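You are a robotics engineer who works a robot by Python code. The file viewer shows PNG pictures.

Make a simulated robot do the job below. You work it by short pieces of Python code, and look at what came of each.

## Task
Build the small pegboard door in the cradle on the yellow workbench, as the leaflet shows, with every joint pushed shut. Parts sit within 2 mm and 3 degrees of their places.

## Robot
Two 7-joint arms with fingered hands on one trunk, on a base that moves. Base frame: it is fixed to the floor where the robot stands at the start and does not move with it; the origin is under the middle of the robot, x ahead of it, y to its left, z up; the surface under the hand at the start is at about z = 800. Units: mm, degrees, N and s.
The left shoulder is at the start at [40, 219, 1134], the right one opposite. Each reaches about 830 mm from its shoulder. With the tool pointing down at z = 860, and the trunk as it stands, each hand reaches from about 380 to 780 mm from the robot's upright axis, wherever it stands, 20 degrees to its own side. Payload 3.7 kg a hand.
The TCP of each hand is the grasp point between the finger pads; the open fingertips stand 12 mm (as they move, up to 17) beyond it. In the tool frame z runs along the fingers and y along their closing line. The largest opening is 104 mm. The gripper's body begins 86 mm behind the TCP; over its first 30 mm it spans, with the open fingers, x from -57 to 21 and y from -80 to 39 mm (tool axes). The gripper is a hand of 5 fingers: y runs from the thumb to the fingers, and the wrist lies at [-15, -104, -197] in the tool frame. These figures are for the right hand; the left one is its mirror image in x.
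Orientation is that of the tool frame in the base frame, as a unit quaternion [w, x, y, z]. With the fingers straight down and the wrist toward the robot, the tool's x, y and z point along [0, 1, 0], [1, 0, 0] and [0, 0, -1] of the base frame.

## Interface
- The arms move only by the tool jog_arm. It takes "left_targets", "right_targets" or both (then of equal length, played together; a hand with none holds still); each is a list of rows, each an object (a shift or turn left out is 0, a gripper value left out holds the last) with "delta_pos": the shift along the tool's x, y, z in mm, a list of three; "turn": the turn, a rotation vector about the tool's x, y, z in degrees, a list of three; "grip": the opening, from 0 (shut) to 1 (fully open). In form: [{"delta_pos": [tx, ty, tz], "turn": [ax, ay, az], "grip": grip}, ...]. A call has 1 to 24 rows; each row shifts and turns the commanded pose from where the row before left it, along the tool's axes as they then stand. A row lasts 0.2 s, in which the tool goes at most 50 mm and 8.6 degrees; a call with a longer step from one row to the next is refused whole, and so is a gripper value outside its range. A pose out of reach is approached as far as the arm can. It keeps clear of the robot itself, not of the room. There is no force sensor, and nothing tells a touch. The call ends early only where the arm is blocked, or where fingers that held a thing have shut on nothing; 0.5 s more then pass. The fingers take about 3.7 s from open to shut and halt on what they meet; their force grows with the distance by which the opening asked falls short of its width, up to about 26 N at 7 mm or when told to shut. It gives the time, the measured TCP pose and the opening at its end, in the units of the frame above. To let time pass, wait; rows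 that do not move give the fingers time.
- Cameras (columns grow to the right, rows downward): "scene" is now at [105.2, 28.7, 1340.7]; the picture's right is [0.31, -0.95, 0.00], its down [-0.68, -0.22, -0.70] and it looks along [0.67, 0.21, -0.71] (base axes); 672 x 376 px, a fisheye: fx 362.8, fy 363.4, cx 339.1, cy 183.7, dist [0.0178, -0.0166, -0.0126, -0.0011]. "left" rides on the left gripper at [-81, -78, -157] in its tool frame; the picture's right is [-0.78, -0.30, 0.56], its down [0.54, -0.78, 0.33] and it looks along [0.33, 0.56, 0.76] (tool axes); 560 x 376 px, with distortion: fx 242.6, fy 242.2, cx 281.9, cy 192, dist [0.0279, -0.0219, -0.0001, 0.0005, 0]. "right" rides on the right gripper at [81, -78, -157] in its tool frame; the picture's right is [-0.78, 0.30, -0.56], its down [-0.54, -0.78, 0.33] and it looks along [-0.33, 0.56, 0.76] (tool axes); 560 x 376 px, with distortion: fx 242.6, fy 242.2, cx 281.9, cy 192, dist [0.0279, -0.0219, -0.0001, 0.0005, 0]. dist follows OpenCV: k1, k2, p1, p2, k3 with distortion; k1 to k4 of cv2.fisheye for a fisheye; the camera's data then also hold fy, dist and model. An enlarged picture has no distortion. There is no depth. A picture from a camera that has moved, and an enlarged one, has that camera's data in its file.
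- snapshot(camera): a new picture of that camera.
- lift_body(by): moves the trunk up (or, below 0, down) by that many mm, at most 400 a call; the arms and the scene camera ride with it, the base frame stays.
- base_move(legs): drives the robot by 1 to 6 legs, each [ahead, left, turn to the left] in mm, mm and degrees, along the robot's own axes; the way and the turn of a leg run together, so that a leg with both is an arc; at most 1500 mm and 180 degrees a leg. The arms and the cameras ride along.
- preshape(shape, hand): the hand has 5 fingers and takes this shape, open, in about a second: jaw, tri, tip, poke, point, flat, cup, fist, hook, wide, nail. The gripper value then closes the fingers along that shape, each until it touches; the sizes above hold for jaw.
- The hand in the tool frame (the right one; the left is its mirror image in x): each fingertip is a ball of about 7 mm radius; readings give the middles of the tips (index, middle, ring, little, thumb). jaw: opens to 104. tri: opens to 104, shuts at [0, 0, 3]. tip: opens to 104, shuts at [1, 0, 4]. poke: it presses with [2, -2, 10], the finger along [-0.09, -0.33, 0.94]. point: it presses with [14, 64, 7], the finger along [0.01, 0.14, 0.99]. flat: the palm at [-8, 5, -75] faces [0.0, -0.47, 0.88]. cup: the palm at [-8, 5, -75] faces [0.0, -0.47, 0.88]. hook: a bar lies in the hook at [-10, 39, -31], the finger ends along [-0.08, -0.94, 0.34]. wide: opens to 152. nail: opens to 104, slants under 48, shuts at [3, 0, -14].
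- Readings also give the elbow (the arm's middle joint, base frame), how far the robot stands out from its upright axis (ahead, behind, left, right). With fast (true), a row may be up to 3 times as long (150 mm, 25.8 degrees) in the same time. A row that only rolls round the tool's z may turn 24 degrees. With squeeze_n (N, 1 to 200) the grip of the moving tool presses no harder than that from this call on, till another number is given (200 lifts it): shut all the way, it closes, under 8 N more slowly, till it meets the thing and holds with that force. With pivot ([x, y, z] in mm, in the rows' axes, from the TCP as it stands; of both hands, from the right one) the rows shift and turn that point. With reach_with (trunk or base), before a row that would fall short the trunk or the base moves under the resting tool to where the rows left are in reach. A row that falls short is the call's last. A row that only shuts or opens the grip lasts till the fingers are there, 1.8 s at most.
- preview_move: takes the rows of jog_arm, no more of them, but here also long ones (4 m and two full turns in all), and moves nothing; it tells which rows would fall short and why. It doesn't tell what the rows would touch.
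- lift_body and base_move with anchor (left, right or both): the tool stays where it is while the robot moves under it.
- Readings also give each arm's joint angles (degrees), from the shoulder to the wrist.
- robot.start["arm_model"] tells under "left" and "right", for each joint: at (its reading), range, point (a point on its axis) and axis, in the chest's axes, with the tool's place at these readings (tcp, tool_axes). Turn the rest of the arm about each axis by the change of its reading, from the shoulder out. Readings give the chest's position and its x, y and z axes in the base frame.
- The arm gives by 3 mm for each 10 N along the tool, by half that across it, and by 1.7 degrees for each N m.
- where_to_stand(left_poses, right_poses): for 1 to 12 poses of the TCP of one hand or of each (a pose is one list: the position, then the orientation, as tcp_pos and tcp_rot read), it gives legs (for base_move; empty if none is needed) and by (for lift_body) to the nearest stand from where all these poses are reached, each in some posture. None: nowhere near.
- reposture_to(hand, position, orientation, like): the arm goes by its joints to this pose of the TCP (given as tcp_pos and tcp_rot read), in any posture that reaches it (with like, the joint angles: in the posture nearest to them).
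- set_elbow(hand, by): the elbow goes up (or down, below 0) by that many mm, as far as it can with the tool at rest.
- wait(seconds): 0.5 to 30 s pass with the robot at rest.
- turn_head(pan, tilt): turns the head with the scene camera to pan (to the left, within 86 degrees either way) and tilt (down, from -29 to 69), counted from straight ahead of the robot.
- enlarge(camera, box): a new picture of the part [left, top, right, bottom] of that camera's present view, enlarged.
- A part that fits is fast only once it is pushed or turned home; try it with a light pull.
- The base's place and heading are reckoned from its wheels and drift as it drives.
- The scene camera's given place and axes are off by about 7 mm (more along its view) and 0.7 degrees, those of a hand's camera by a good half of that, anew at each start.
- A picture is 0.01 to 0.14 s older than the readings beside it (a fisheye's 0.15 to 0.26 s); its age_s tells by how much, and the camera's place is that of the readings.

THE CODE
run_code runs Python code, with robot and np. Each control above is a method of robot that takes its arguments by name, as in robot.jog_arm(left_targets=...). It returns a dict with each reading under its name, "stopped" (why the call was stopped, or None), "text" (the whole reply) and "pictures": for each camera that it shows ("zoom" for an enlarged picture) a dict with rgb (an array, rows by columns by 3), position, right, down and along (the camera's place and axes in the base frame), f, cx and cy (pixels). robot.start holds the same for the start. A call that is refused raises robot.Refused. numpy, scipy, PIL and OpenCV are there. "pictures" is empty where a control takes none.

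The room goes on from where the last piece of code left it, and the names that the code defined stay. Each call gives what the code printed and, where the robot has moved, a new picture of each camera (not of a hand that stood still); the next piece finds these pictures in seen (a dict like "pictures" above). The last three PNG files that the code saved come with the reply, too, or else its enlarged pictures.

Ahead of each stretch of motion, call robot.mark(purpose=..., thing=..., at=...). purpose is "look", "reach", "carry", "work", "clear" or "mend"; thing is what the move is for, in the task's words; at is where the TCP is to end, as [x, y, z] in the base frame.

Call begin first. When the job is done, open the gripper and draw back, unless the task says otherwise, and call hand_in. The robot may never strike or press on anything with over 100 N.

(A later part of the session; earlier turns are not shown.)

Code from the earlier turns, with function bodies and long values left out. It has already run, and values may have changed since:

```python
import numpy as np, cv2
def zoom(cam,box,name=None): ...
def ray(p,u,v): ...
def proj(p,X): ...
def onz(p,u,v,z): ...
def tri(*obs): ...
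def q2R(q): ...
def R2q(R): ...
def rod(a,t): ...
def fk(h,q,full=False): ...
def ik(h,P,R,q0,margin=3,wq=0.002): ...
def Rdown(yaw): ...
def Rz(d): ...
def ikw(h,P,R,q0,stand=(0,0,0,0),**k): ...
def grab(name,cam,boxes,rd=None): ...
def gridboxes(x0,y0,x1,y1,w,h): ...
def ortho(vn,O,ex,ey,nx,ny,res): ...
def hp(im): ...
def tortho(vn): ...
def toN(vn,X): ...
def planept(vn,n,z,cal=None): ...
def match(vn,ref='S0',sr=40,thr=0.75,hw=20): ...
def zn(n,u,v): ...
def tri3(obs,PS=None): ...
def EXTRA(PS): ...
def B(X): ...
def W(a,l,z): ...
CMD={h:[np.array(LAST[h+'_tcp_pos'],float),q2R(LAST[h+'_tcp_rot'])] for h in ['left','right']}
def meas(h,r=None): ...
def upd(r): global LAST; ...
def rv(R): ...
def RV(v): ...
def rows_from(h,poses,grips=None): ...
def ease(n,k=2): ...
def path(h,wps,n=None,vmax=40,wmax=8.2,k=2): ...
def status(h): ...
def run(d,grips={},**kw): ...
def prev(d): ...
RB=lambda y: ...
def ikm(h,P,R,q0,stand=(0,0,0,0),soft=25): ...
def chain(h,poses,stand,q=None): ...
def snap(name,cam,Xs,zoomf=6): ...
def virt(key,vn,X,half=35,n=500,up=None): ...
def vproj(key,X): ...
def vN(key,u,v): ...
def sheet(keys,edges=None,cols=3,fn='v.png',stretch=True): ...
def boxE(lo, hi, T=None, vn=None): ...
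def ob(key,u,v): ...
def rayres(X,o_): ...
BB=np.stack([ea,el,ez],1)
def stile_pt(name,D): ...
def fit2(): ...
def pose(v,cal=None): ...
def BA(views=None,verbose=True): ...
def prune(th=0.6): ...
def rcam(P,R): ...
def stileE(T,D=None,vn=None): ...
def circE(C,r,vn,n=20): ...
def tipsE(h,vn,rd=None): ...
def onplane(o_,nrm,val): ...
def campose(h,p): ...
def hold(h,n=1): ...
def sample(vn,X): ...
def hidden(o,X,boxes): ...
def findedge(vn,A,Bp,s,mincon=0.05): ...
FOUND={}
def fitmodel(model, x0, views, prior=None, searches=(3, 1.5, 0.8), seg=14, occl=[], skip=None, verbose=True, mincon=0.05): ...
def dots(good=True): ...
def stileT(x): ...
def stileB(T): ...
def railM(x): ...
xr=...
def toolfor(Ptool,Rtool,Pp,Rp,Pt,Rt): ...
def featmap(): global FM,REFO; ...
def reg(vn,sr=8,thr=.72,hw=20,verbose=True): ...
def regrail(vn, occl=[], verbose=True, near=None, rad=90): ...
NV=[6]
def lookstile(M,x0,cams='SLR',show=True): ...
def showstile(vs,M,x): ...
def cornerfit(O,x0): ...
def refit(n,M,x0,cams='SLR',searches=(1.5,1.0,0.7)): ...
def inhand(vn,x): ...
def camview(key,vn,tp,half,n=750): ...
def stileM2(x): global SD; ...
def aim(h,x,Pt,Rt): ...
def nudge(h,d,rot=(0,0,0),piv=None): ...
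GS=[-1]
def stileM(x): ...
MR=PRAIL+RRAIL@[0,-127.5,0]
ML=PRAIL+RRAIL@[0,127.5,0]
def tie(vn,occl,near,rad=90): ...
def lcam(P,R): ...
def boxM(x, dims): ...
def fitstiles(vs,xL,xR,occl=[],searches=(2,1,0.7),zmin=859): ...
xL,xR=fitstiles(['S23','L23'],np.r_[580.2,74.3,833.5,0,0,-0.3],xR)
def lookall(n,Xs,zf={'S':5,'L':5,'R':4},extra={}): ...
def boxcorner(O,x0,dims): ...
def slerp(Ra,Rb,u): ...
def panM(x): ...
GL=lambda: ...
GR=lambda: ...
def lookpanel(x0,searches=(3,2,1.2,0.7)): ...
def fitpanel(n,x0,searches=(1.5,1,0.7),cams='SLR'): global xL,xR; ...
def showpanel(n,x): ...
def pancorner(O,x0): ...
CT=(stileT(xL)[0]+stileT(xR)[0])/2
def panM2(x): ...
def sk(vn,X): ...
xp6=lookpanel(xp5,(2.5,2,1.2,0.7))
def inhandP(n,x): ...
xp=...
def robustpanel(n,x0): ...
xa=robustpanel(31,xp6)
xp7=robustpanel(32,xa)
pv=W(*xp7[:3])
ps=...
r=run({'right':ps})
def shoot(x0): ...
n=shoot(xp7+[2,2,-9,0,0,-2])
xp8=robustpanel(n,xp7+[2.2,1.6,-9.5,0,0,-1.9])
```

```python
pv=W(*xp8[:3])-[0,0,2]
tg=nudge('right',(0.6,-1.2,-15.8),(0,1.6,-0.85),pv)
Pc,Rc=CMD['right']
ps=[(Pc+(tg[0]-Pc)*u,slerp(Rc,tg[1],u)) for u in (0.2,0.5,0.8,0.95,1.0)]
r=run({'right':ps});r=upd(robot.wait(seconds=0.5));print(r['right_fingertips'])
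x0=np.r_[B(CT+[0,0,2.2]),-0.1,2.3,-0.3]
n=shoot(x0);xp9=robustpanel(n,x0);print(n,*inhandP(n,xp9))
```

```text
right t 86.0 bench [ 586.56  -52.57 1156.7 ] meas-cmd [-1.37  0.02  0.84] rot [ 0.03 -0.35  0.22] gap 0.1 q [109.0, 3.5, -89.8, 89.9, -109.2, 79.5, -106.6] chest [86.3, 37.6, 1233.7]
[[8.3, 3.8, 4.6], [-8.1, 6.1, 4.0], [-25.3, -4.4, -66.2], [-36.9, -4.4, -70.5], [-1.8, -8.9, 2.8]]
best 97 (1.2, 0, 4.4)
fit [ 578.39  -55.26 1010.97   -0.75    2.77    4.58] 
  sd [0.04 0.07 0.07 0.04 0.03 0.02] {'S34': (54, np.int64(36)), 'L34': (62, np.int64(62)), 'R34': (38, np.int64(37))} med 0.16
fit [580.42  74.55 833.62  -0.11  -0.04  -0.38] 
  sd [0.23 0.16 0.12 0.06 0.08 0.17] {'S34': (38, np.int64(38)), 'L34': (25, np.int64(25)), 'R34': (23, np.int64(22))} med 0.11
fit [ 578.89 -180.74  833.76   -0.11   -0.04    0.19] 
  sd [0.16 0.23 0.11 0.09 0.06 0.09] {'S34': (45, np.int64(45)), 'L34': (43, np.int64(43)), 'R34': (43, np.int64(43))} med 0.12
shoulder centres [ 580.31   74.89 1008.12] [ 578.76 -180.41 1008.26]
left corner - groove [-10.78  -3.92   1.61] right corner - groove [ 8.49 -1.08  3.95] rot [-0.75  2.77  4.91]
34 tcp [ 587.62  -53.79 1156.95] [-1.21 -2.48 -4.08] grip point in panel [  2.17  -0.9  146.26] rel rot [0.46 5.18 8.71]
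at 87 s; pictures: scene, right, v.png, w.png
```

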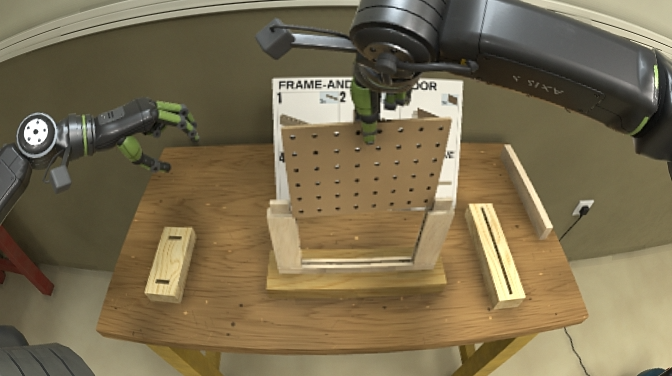

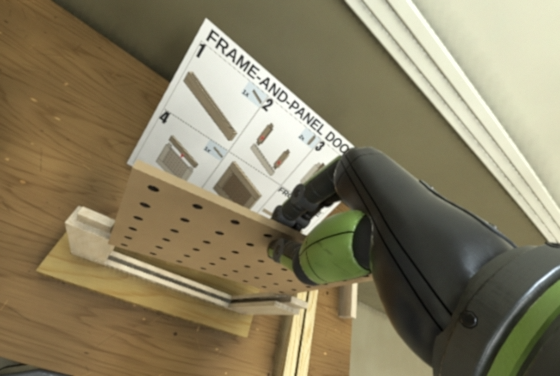

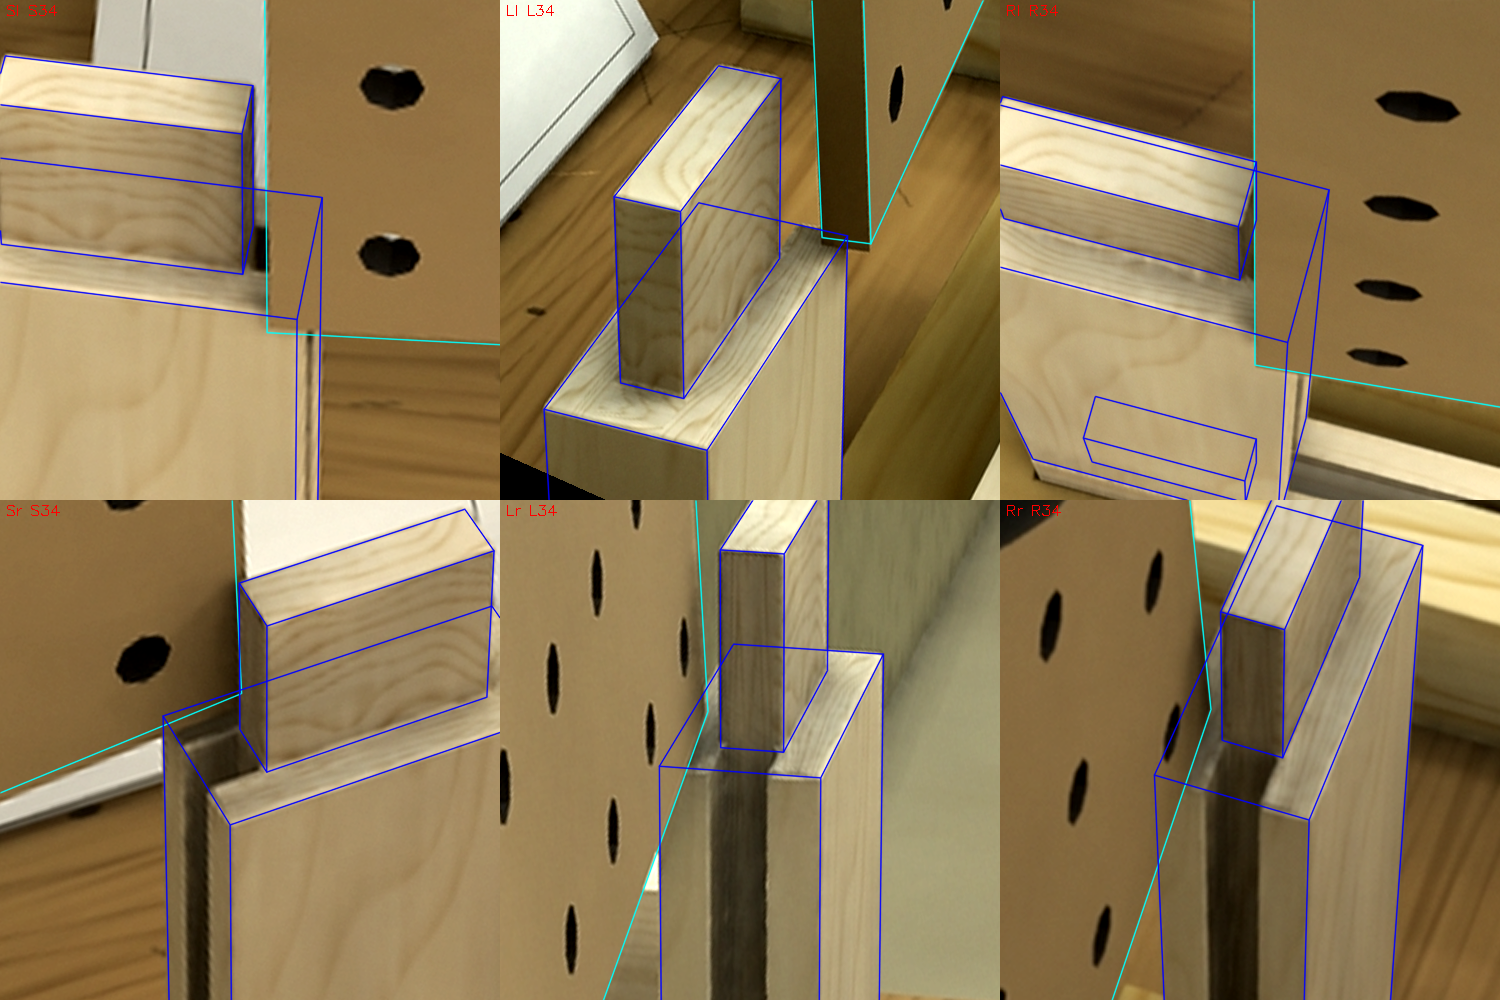

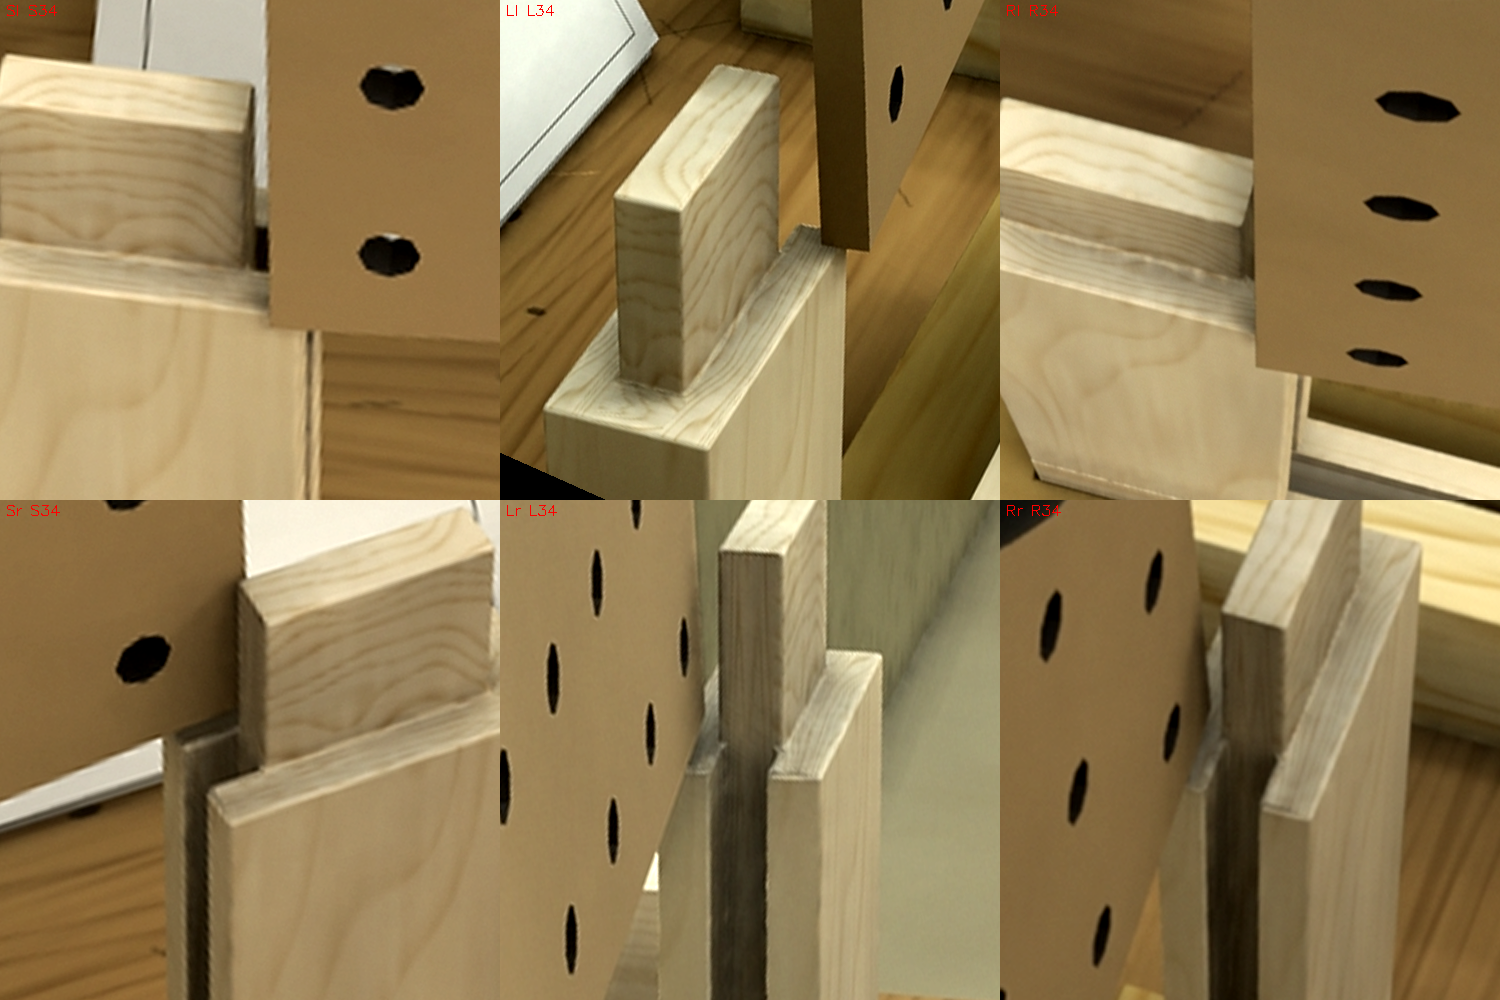

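```python
pv=W(*xp9[:3])
ps=[nudge('right',d,(0,0,y),pv) for d,y in [((0.3,1.8,0.3),-0.3),((0.7,2.6,0.3),-1.3),((1.0,2.6,0.2),-3.5),((1.0,2.6,0),-4.7)]]
r=run({'right':ps});r=upd(robot.wait(seconds=0.5));print(r['right_fingertips'])
x0=xp9+[1,2.5,0,0,0,-4.8]
n=shoot(x0);xp10=robustpanel(n,x0);print(n,*inhandP(n,xp10))
```

```text
right t 87.6 bench [ 588.04  -48.85 1155.5 ] meas-cmd [-1.08  1.93 -0.36] rot [ 0.03 -0.05  0.26] gap 0.1 q [109.5, 1.5, -90.3, 88.3, -109.1, 82.1, -102.6] chest [86.2, 37.7, 1233.7]
[[8.6, 3.9, 3.3], [-8.1, 6.1, 4.0], [-25.3, -4.4, -66.2], [-36.9, -4.4, -70.5], [-1.5, -9.3, 3.5]]
best 101 (0, 0, 0)
fit [ 578.84  -52.1  1010.63   -0.82    2.92    0.4 ] 
  sd [0.05 0.07 0.06 0.03 0.03 0.02] {'S35': (57, np.int64(44)), 'L35': (59, np.int64(58)), 'R35': (39, np.int64(38))} med 0.14
fit [580.42  74.58 833.5   -0.11  -0.04  -0.47] 
  sd [0.23 0.18 0.12 0.07 0.08 0.16] {'S35': (36, np.int64(36)), 'L35': (24, np.int64(24)), 'R35': (29, np.int64(26))} med 0.11
fit [ 578.84 -180.65  833.68   -0.08   -0.03    0.15] 
  sd [0.18 0.27 0.15 0.1  0.07 0.1 ] {'S35': (40, np.int64(40)), 'L35': (36, np.int64(36)), 'R35': (33, np.int64(32))} med 0.14
shoulder centres [ 580.31   74.93 1008.  ] [ 578.73 -180.41 1008.18]
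left corner - groove [-2.2  -0.44  1.06] right corner - groove [0.85 1.73 4.03] rot [-0.82  2.92  0.73]
35 tcp [ 588.5   -51.9  1156.54] [-1.3  -2.16 -8.6 ] grip point in panel [  2.21  -1.93 146.2 ] rel rot [0.27 5.01 9.05]
at 88 s; pictures: scene, right, v.png, w.png
```

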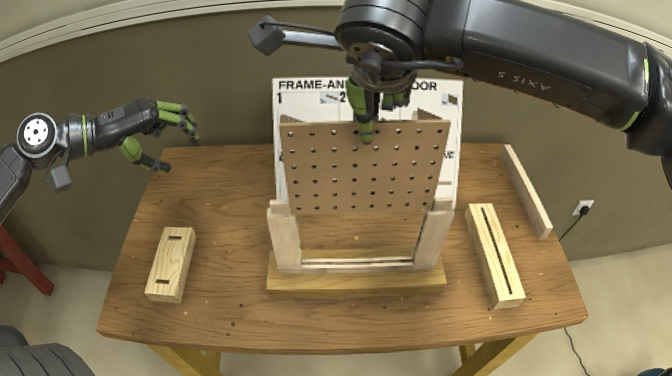

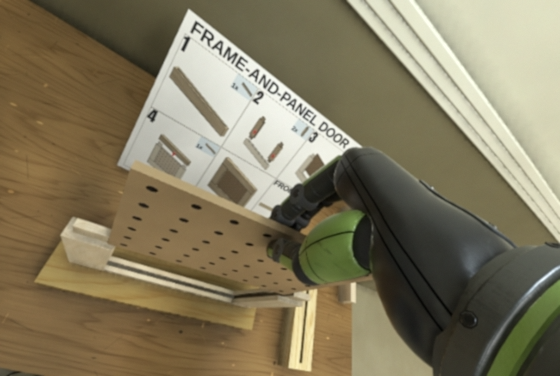

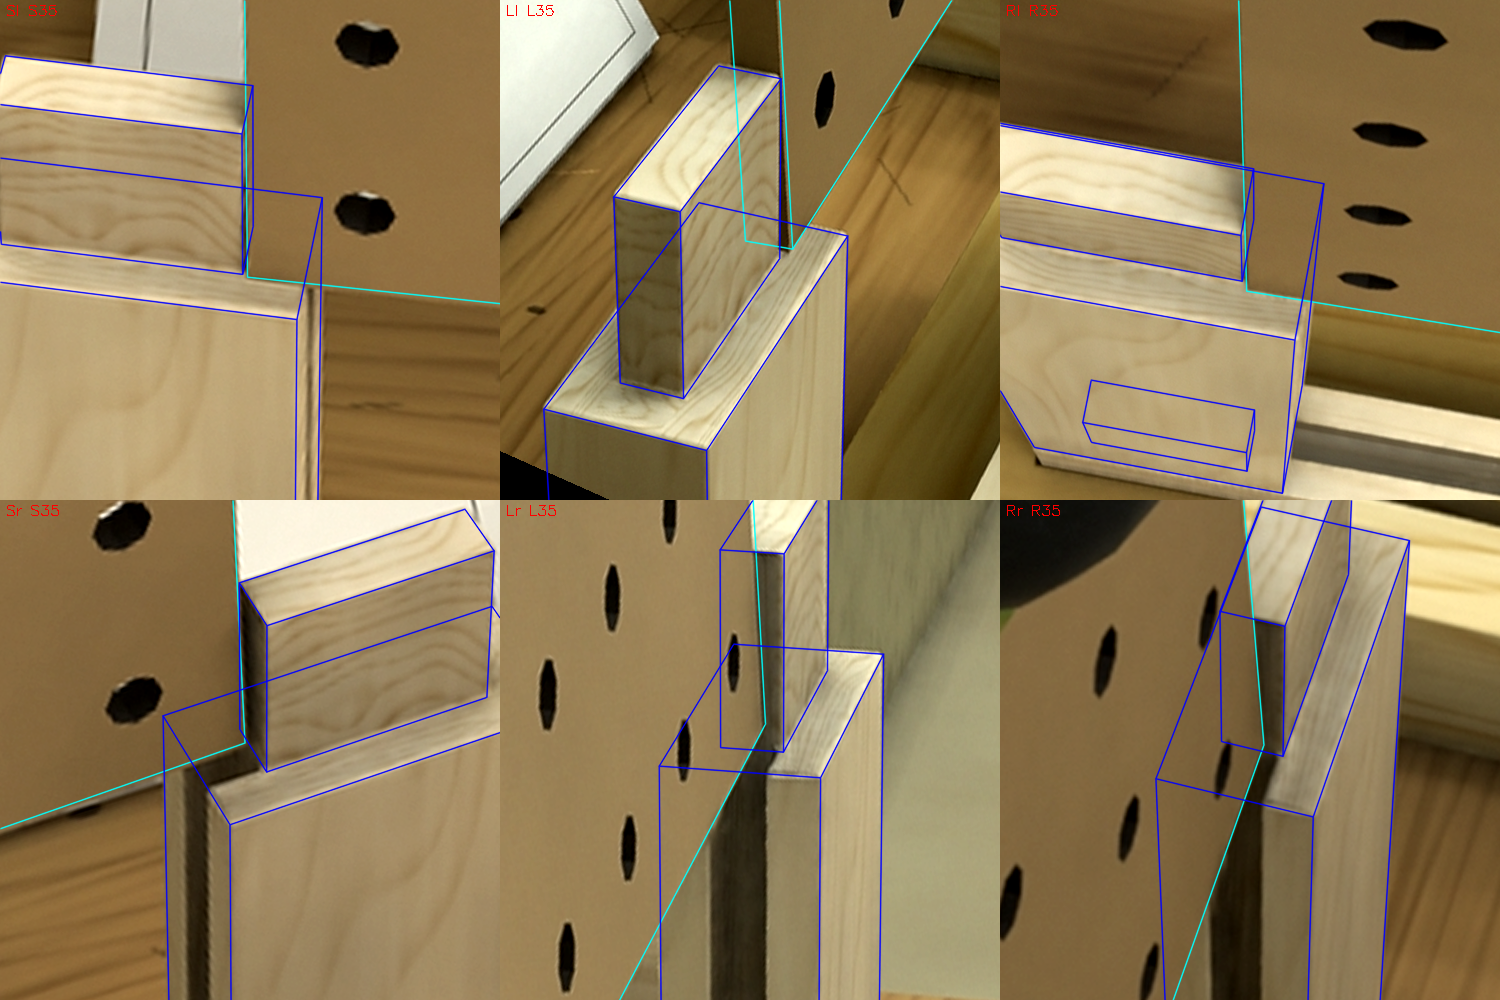

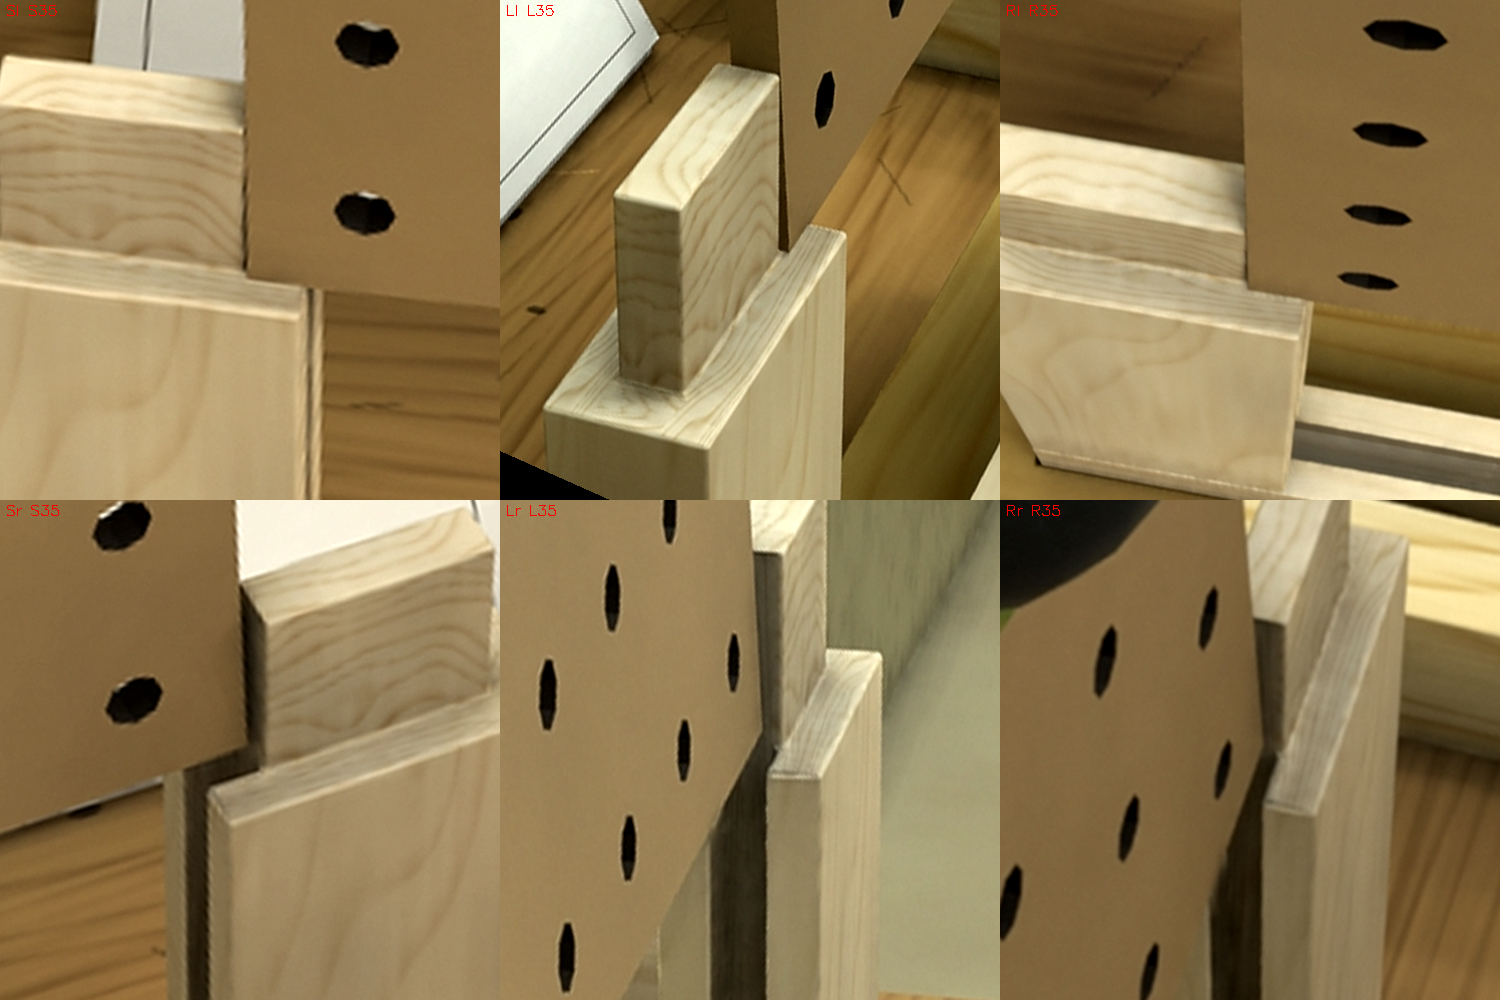

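```python
def cmove(dl,dr,dy,dz,pv,lean=0,roll=0):
    return nudge('right',((dl+dr)/2,dy,dz),(roll,lean,-np.degrees((dl-dr)/223)),pv)
pv=W(*xp10[:3])
ps=[cmove(*a,pv) for a in [(0.8,-0.5,-0.1,-0.8),(1.6,-1.0,-0.2,-1.5),(2.2,-1.2,-0.2,-2.1),(2.6,-1.3,-0.2,-2.7),(2.6,-1.3,-0.2,-3.2)]]
r=run({'right':ps});r=upd(robot.wait(seconds=0.5));print(r['right_fingertips'])
x0=xp10+[0.6,0,-3.2,0,0,-0.8]
n=shoot(x0);xp11=robustpanel(n,x0);print(n,*inhandP(n,xp11))
```

```text
right t 89.3 bench [ 588.17  -50.82 1154.7 ] meas-cmd [-1.62  0.34  2.04] rot [-0.05 -0.38  0.53] gap 0.1 q [109.5, 1.3, -90.7, 88.3, -109.6, 82.3, -101.4] chest [86.2, 37.6, 1233.7]
[[8.6, 3.9, 3.3], [-8.9, 7.2, 3.9], [-25.3, -4.4, -66.2], [-36.9, -4.4, -70.5], [-1.5, -9.3, 3.5]]
best 82 (0, 0, -2.2)
fit [ 578.75  -51.53 1008.45   -0.33    3.51   -2.43] 
  sd [0.06 0.07 0.07 0.03 0.04 0.02] {'S36': (49, np.int64(35)), 'L36': (57, np.int64(55)), 'R36': (37, np.int64(28))} med 0.19
fit [580.45  74.97 833.37   0.03   0.16  -1.02] 
  sd [0.8  0.22 0.18 0.08 0.26 0.32] {'S36': (33, np.int64(32)), 'L36': (9, np.int64(7)), 'R36': (21, np.int64(18))} med 0.15
fit [ 578.9  -180.33  833.46    0.04    0.06    0.25] 
  sd [0.2  0.27 0.17 0.11 0.08 0.1 ] {'S36': (37, np.int64(36)), 'L36': (28, np.int64(28)), 'R36': (23, np.int64(23))} med 0.11
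shoulder centres [ 580.94   74.89 1007.86] [ 579.08 -180.44 1007.96]
left corner - groove [ 2.61  0.08 -0.2 ] right corner - groove [-5.13  2.42  1.28] rot [-0.33  3.51 -2.1 ]
36 tcp [ 590.37  -52.76 1154.2 ] [-1.32 -2.34 -9.89] grip point in panel [  2.74  -1.76 146.18] rel rot [0.64 5.84 7.51]
at 90 s; pictures: scene, v.png, w.png
```

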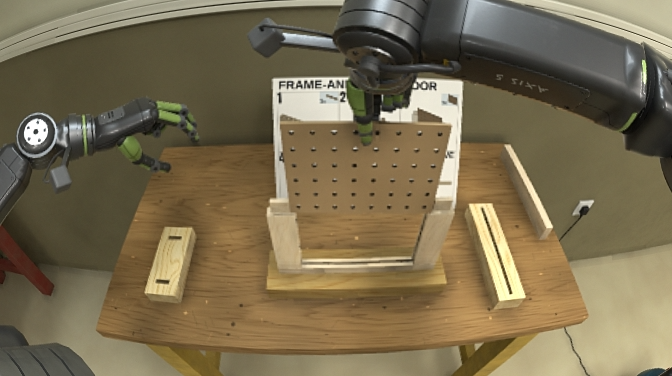

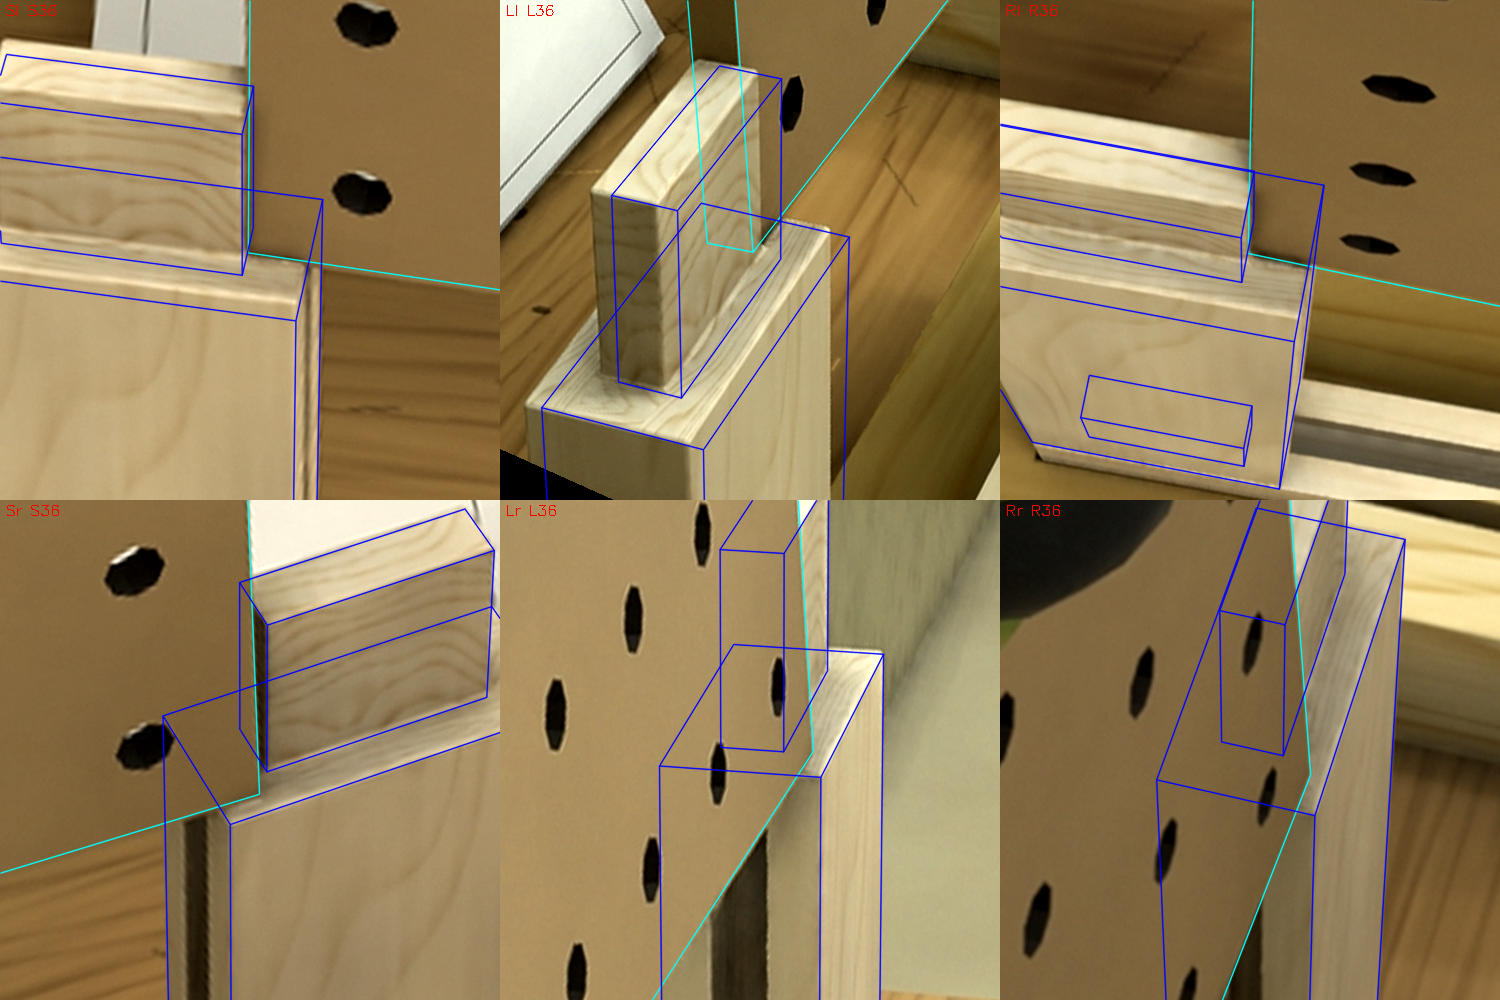

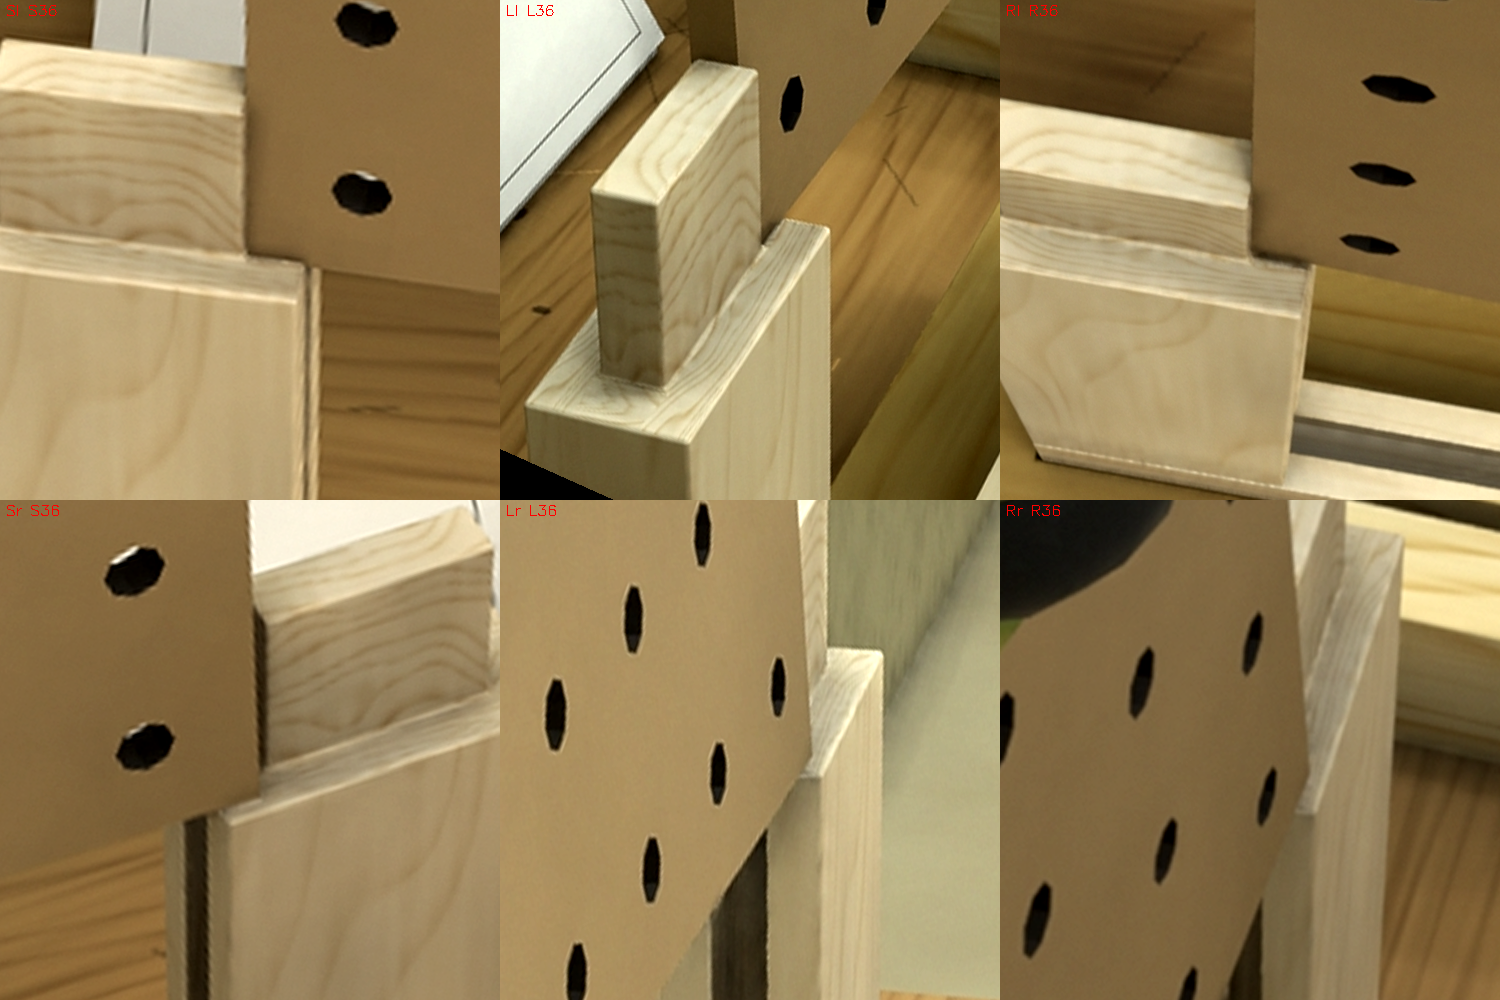

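```python
xL0=np.array([580.4,74.6,833.5,-0.1,-0.03,-0.45]);xR0=np.array([578.85,-180.65,833.6,-0.08,-0.03,0.2])
def stilesearch(n,occl,zmin=930,cams='SLR'):
    global xL,xR
    vs=[c+str(n) for c in cams];out=[]
    for g,x0 in ((-1,xL0),(1,xR0)):
        GS[0]=g;best=None
        for dl in (0,0.6,-0.6,1.2,-1.2):
            x=fitmodel(stileM,x0+[-0.3*dl,0,0,0,dl,0],vs,prior=[.4,.5,.3,1,1,1.5],occl=railM(xr)[1]+occl+(stileB(stileT(out[0])) if out else []),searches=(1.5,1,0.7),skip=lambda vn,X:X[2]<zmin,verbose=False)
            sc=sum(f[1] for vn in vs for f in FOUND[vn])
            if best is None or sc>best[0]: best=(sc,x)
        out.append(best[1]);print('stile',best[0],best[1],'shoulder',B(stileT(best[1])[0]))
    xL,xR=out
stilesearch(36,[(np.array(a)-1,np.array(b)+1,T) for a,b,T in panM(xp11)[1]]);showpanel(36,xp11)
for c in 'SLR': virt(c,c+'36',GL()+W(-3,-4,0),12)
sheet('SLR',fn='w.png')
```

```text
stile 81 [580.1   74.8  833.43  -0.11   1.    -0.48] shoulder [ 583.15   75.11 1007.9 ]
stile 87 [ 578.92 -180.4   833.48    0.01    0.05    0.25] shoulder [ 579.08 -180.43 1007.98]
left corner - groove [ 0.4  -0.14 -0.23] right corner - groove [-5.13  2.4   1.26] rot [-0.33  3.51 -2.1 ]
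at 90 s; pictures: v.png, w.png
```

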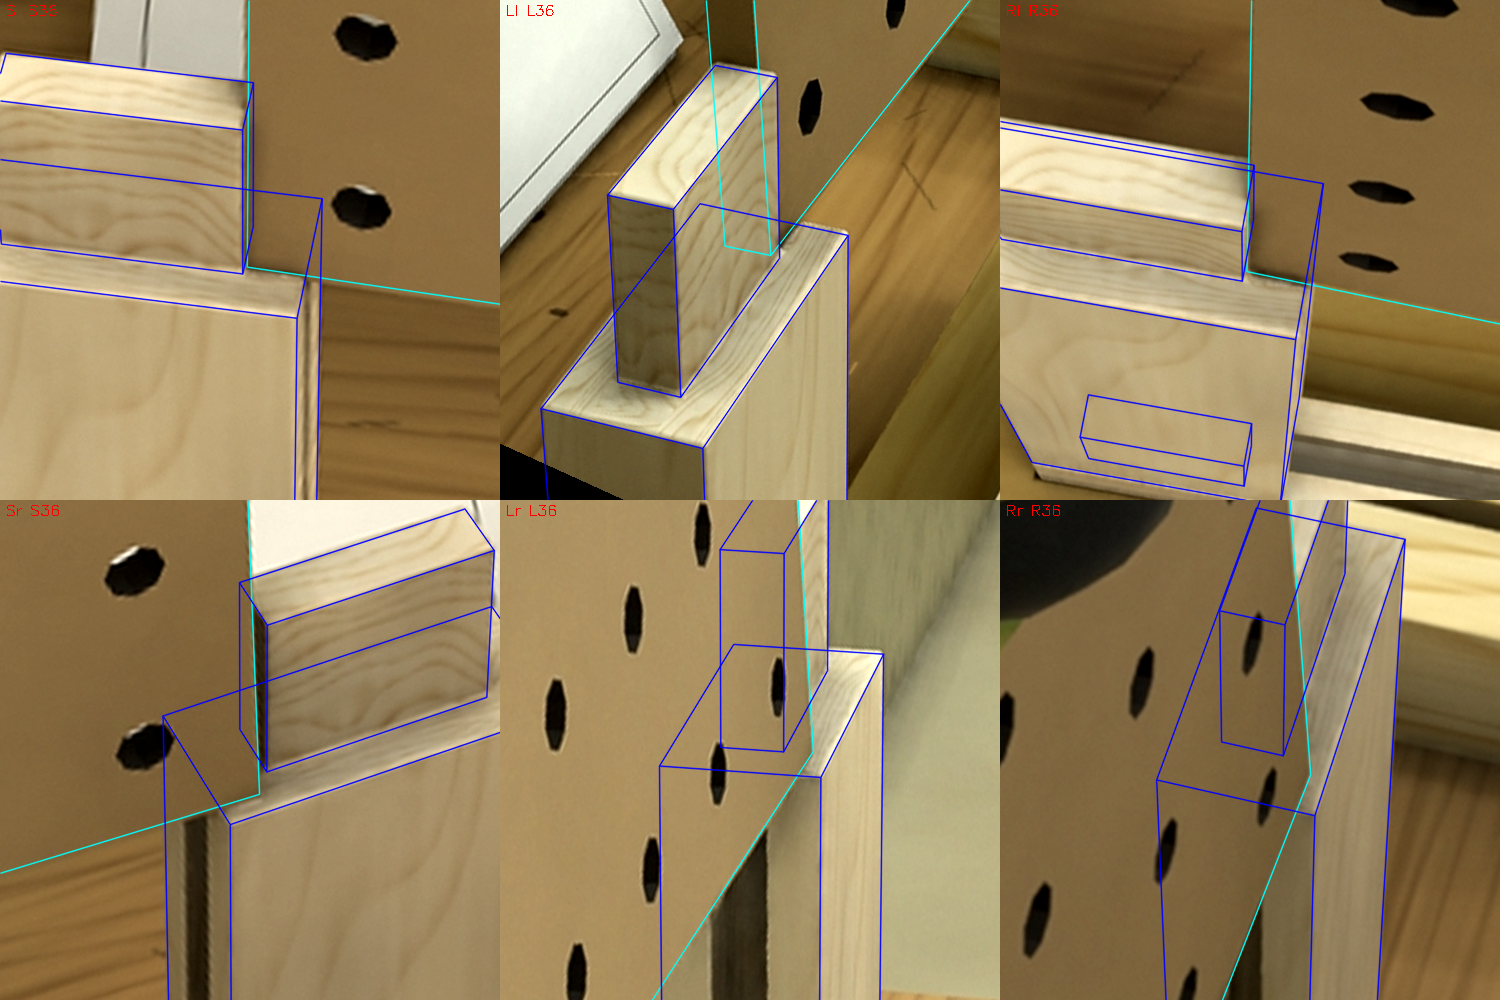

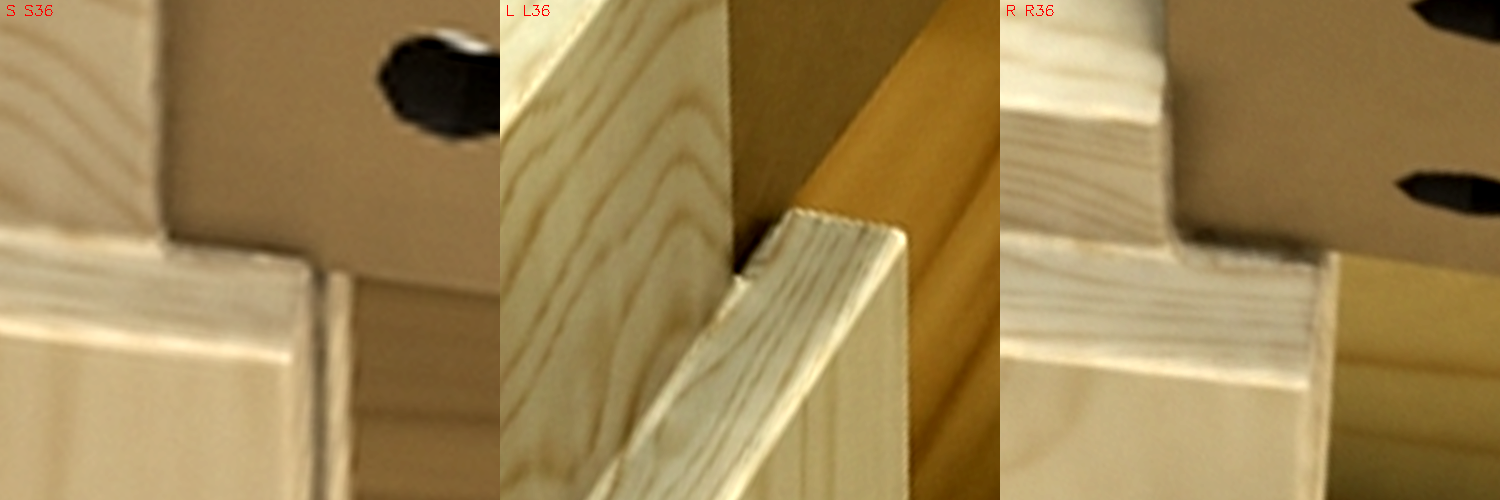

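```python
def cm2(dl,dr,zl,zr,pv,lean=0,dy=0):
    return nudge('right',((dl+dr)/2,dy,(zl+zr)/2),(np.degrees((zl-zr)/223),lean,-np.degrees((dl-dr)/223)),pv)
pv=W(*xp11[:3])
ps=[cm2(*a[:4],pv,a[4],a[5]) for a in [(-1.5,1.0,0.3,0.4,-0.6,-0.1),(-3.0,2.0,0.2,0.6,-1.2,-0.3),(-4.2,2.8,-0.3,0.7,-1.6,-0.4),(-5.2,3.3,-1.0,0.7,-1.8,-0.5),(-6.0,3.6,-1.8,0.7,-1.8,-0.6),(-6.6,3.8,-2.8,0.7,-1.8,-0.7)]]
r=run({'right':ps});r=upd(robot.wait(seconds=0.5));print(r['right_fingertips'])
x0=xp11+[-1.4,-0.7,-2,-1.3,-2,2.7]
xL,xR=xL0.copy(),xR0.copy()
n=shoot(x0);xp12=robustpanel(n,x0);print(n,*inhandP(n,xp12))
stilesearch(n,[(np.array(a)-1,np.array(b)+1,T) for a,b,T in panM(xp12)[1]]);showpanel(n,xp12)
```

```text
right t 91.3 bench [ 582.07  -47.39 1153.1 ] meas-cmd [-1.7   1.79  1.24] rot [ 0.08 -0.28  0.41] gap 0.1 q [109.6, 2.4, -91.1, 91.9, -111.3, 81.3, -100.9] chest [86.2, 37.6, 1233.7]
[[7.7, 5.5, 5.6], [-9.6, 7.1, 4.3], [-25.3, -4.4, -66.2], [-36.9, -4.4, -70.5], [-0.1, -8.9, 3.2]]
best 95 (-1.2, 0, -4.4)
fit [ 575.87  -54.26 1006.82   -2.39    1.89   -3.67] 
  sd [0.05 0.07 0.06 0.03 0.03 0.02] {'S37': (56, np.int64(49)), 'L37': (53, np.int64(52)), 'R37': (34, np.int64(33))} med 0.13
fit [579.93  74.43 833.39   0.07   0.21  -0.26] 
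  sd [0.73 0.21 0.2  0.09 0.23 0.37] {'S37': (33, np.int64(25)), 'L37': (5, np.int64(4)), 'R37': (29, np.int64(18))} med 0.22
fit [ 578.84 -180.32  833.98   -0.04   -0.07    0.12] 
  sd [0.26 0.3  0.22 0.13 0.11 0.13] {'S37': (32, np.int64(32)), 'L37': (20, np.int64(20)), 'R37': (18, np.int64(18))} med 0.14
shoulder centres [ 580.57   74.2  1007.89] [ 578.64 -180.2  1008.48]
left corner - groove [ 2.46 -2.19 -5.85] right corner - groove [-9.93 -0.33  3.11] rot [-2.39  1.89 -3.35]
37 tcp [ 582.65  -50.09 1152.56] [-1.83 -4.17 -7.11] grip point in panel [  1.89  -1.64 145.94] rel rot [-0.81  5.95  3.55]
stile 86 [580.12  74.6  833.59  -0.07   1.03  -0.65] shoulder [ 583.25   74.79 1008.06]
stile 70 [ 578.84 -180.38  833.88   -0.06   -0.06    0.13] shoulder [ 578.66 -180.2  1008.38]
left corner - groove [-0.23 -2.78 -6.02] right corner - groove [-9.94 -0.33  3.21] rot [-2.39  1.89 -3.35]
at 92 s; pictures: scene, right, v.png, w.png
```

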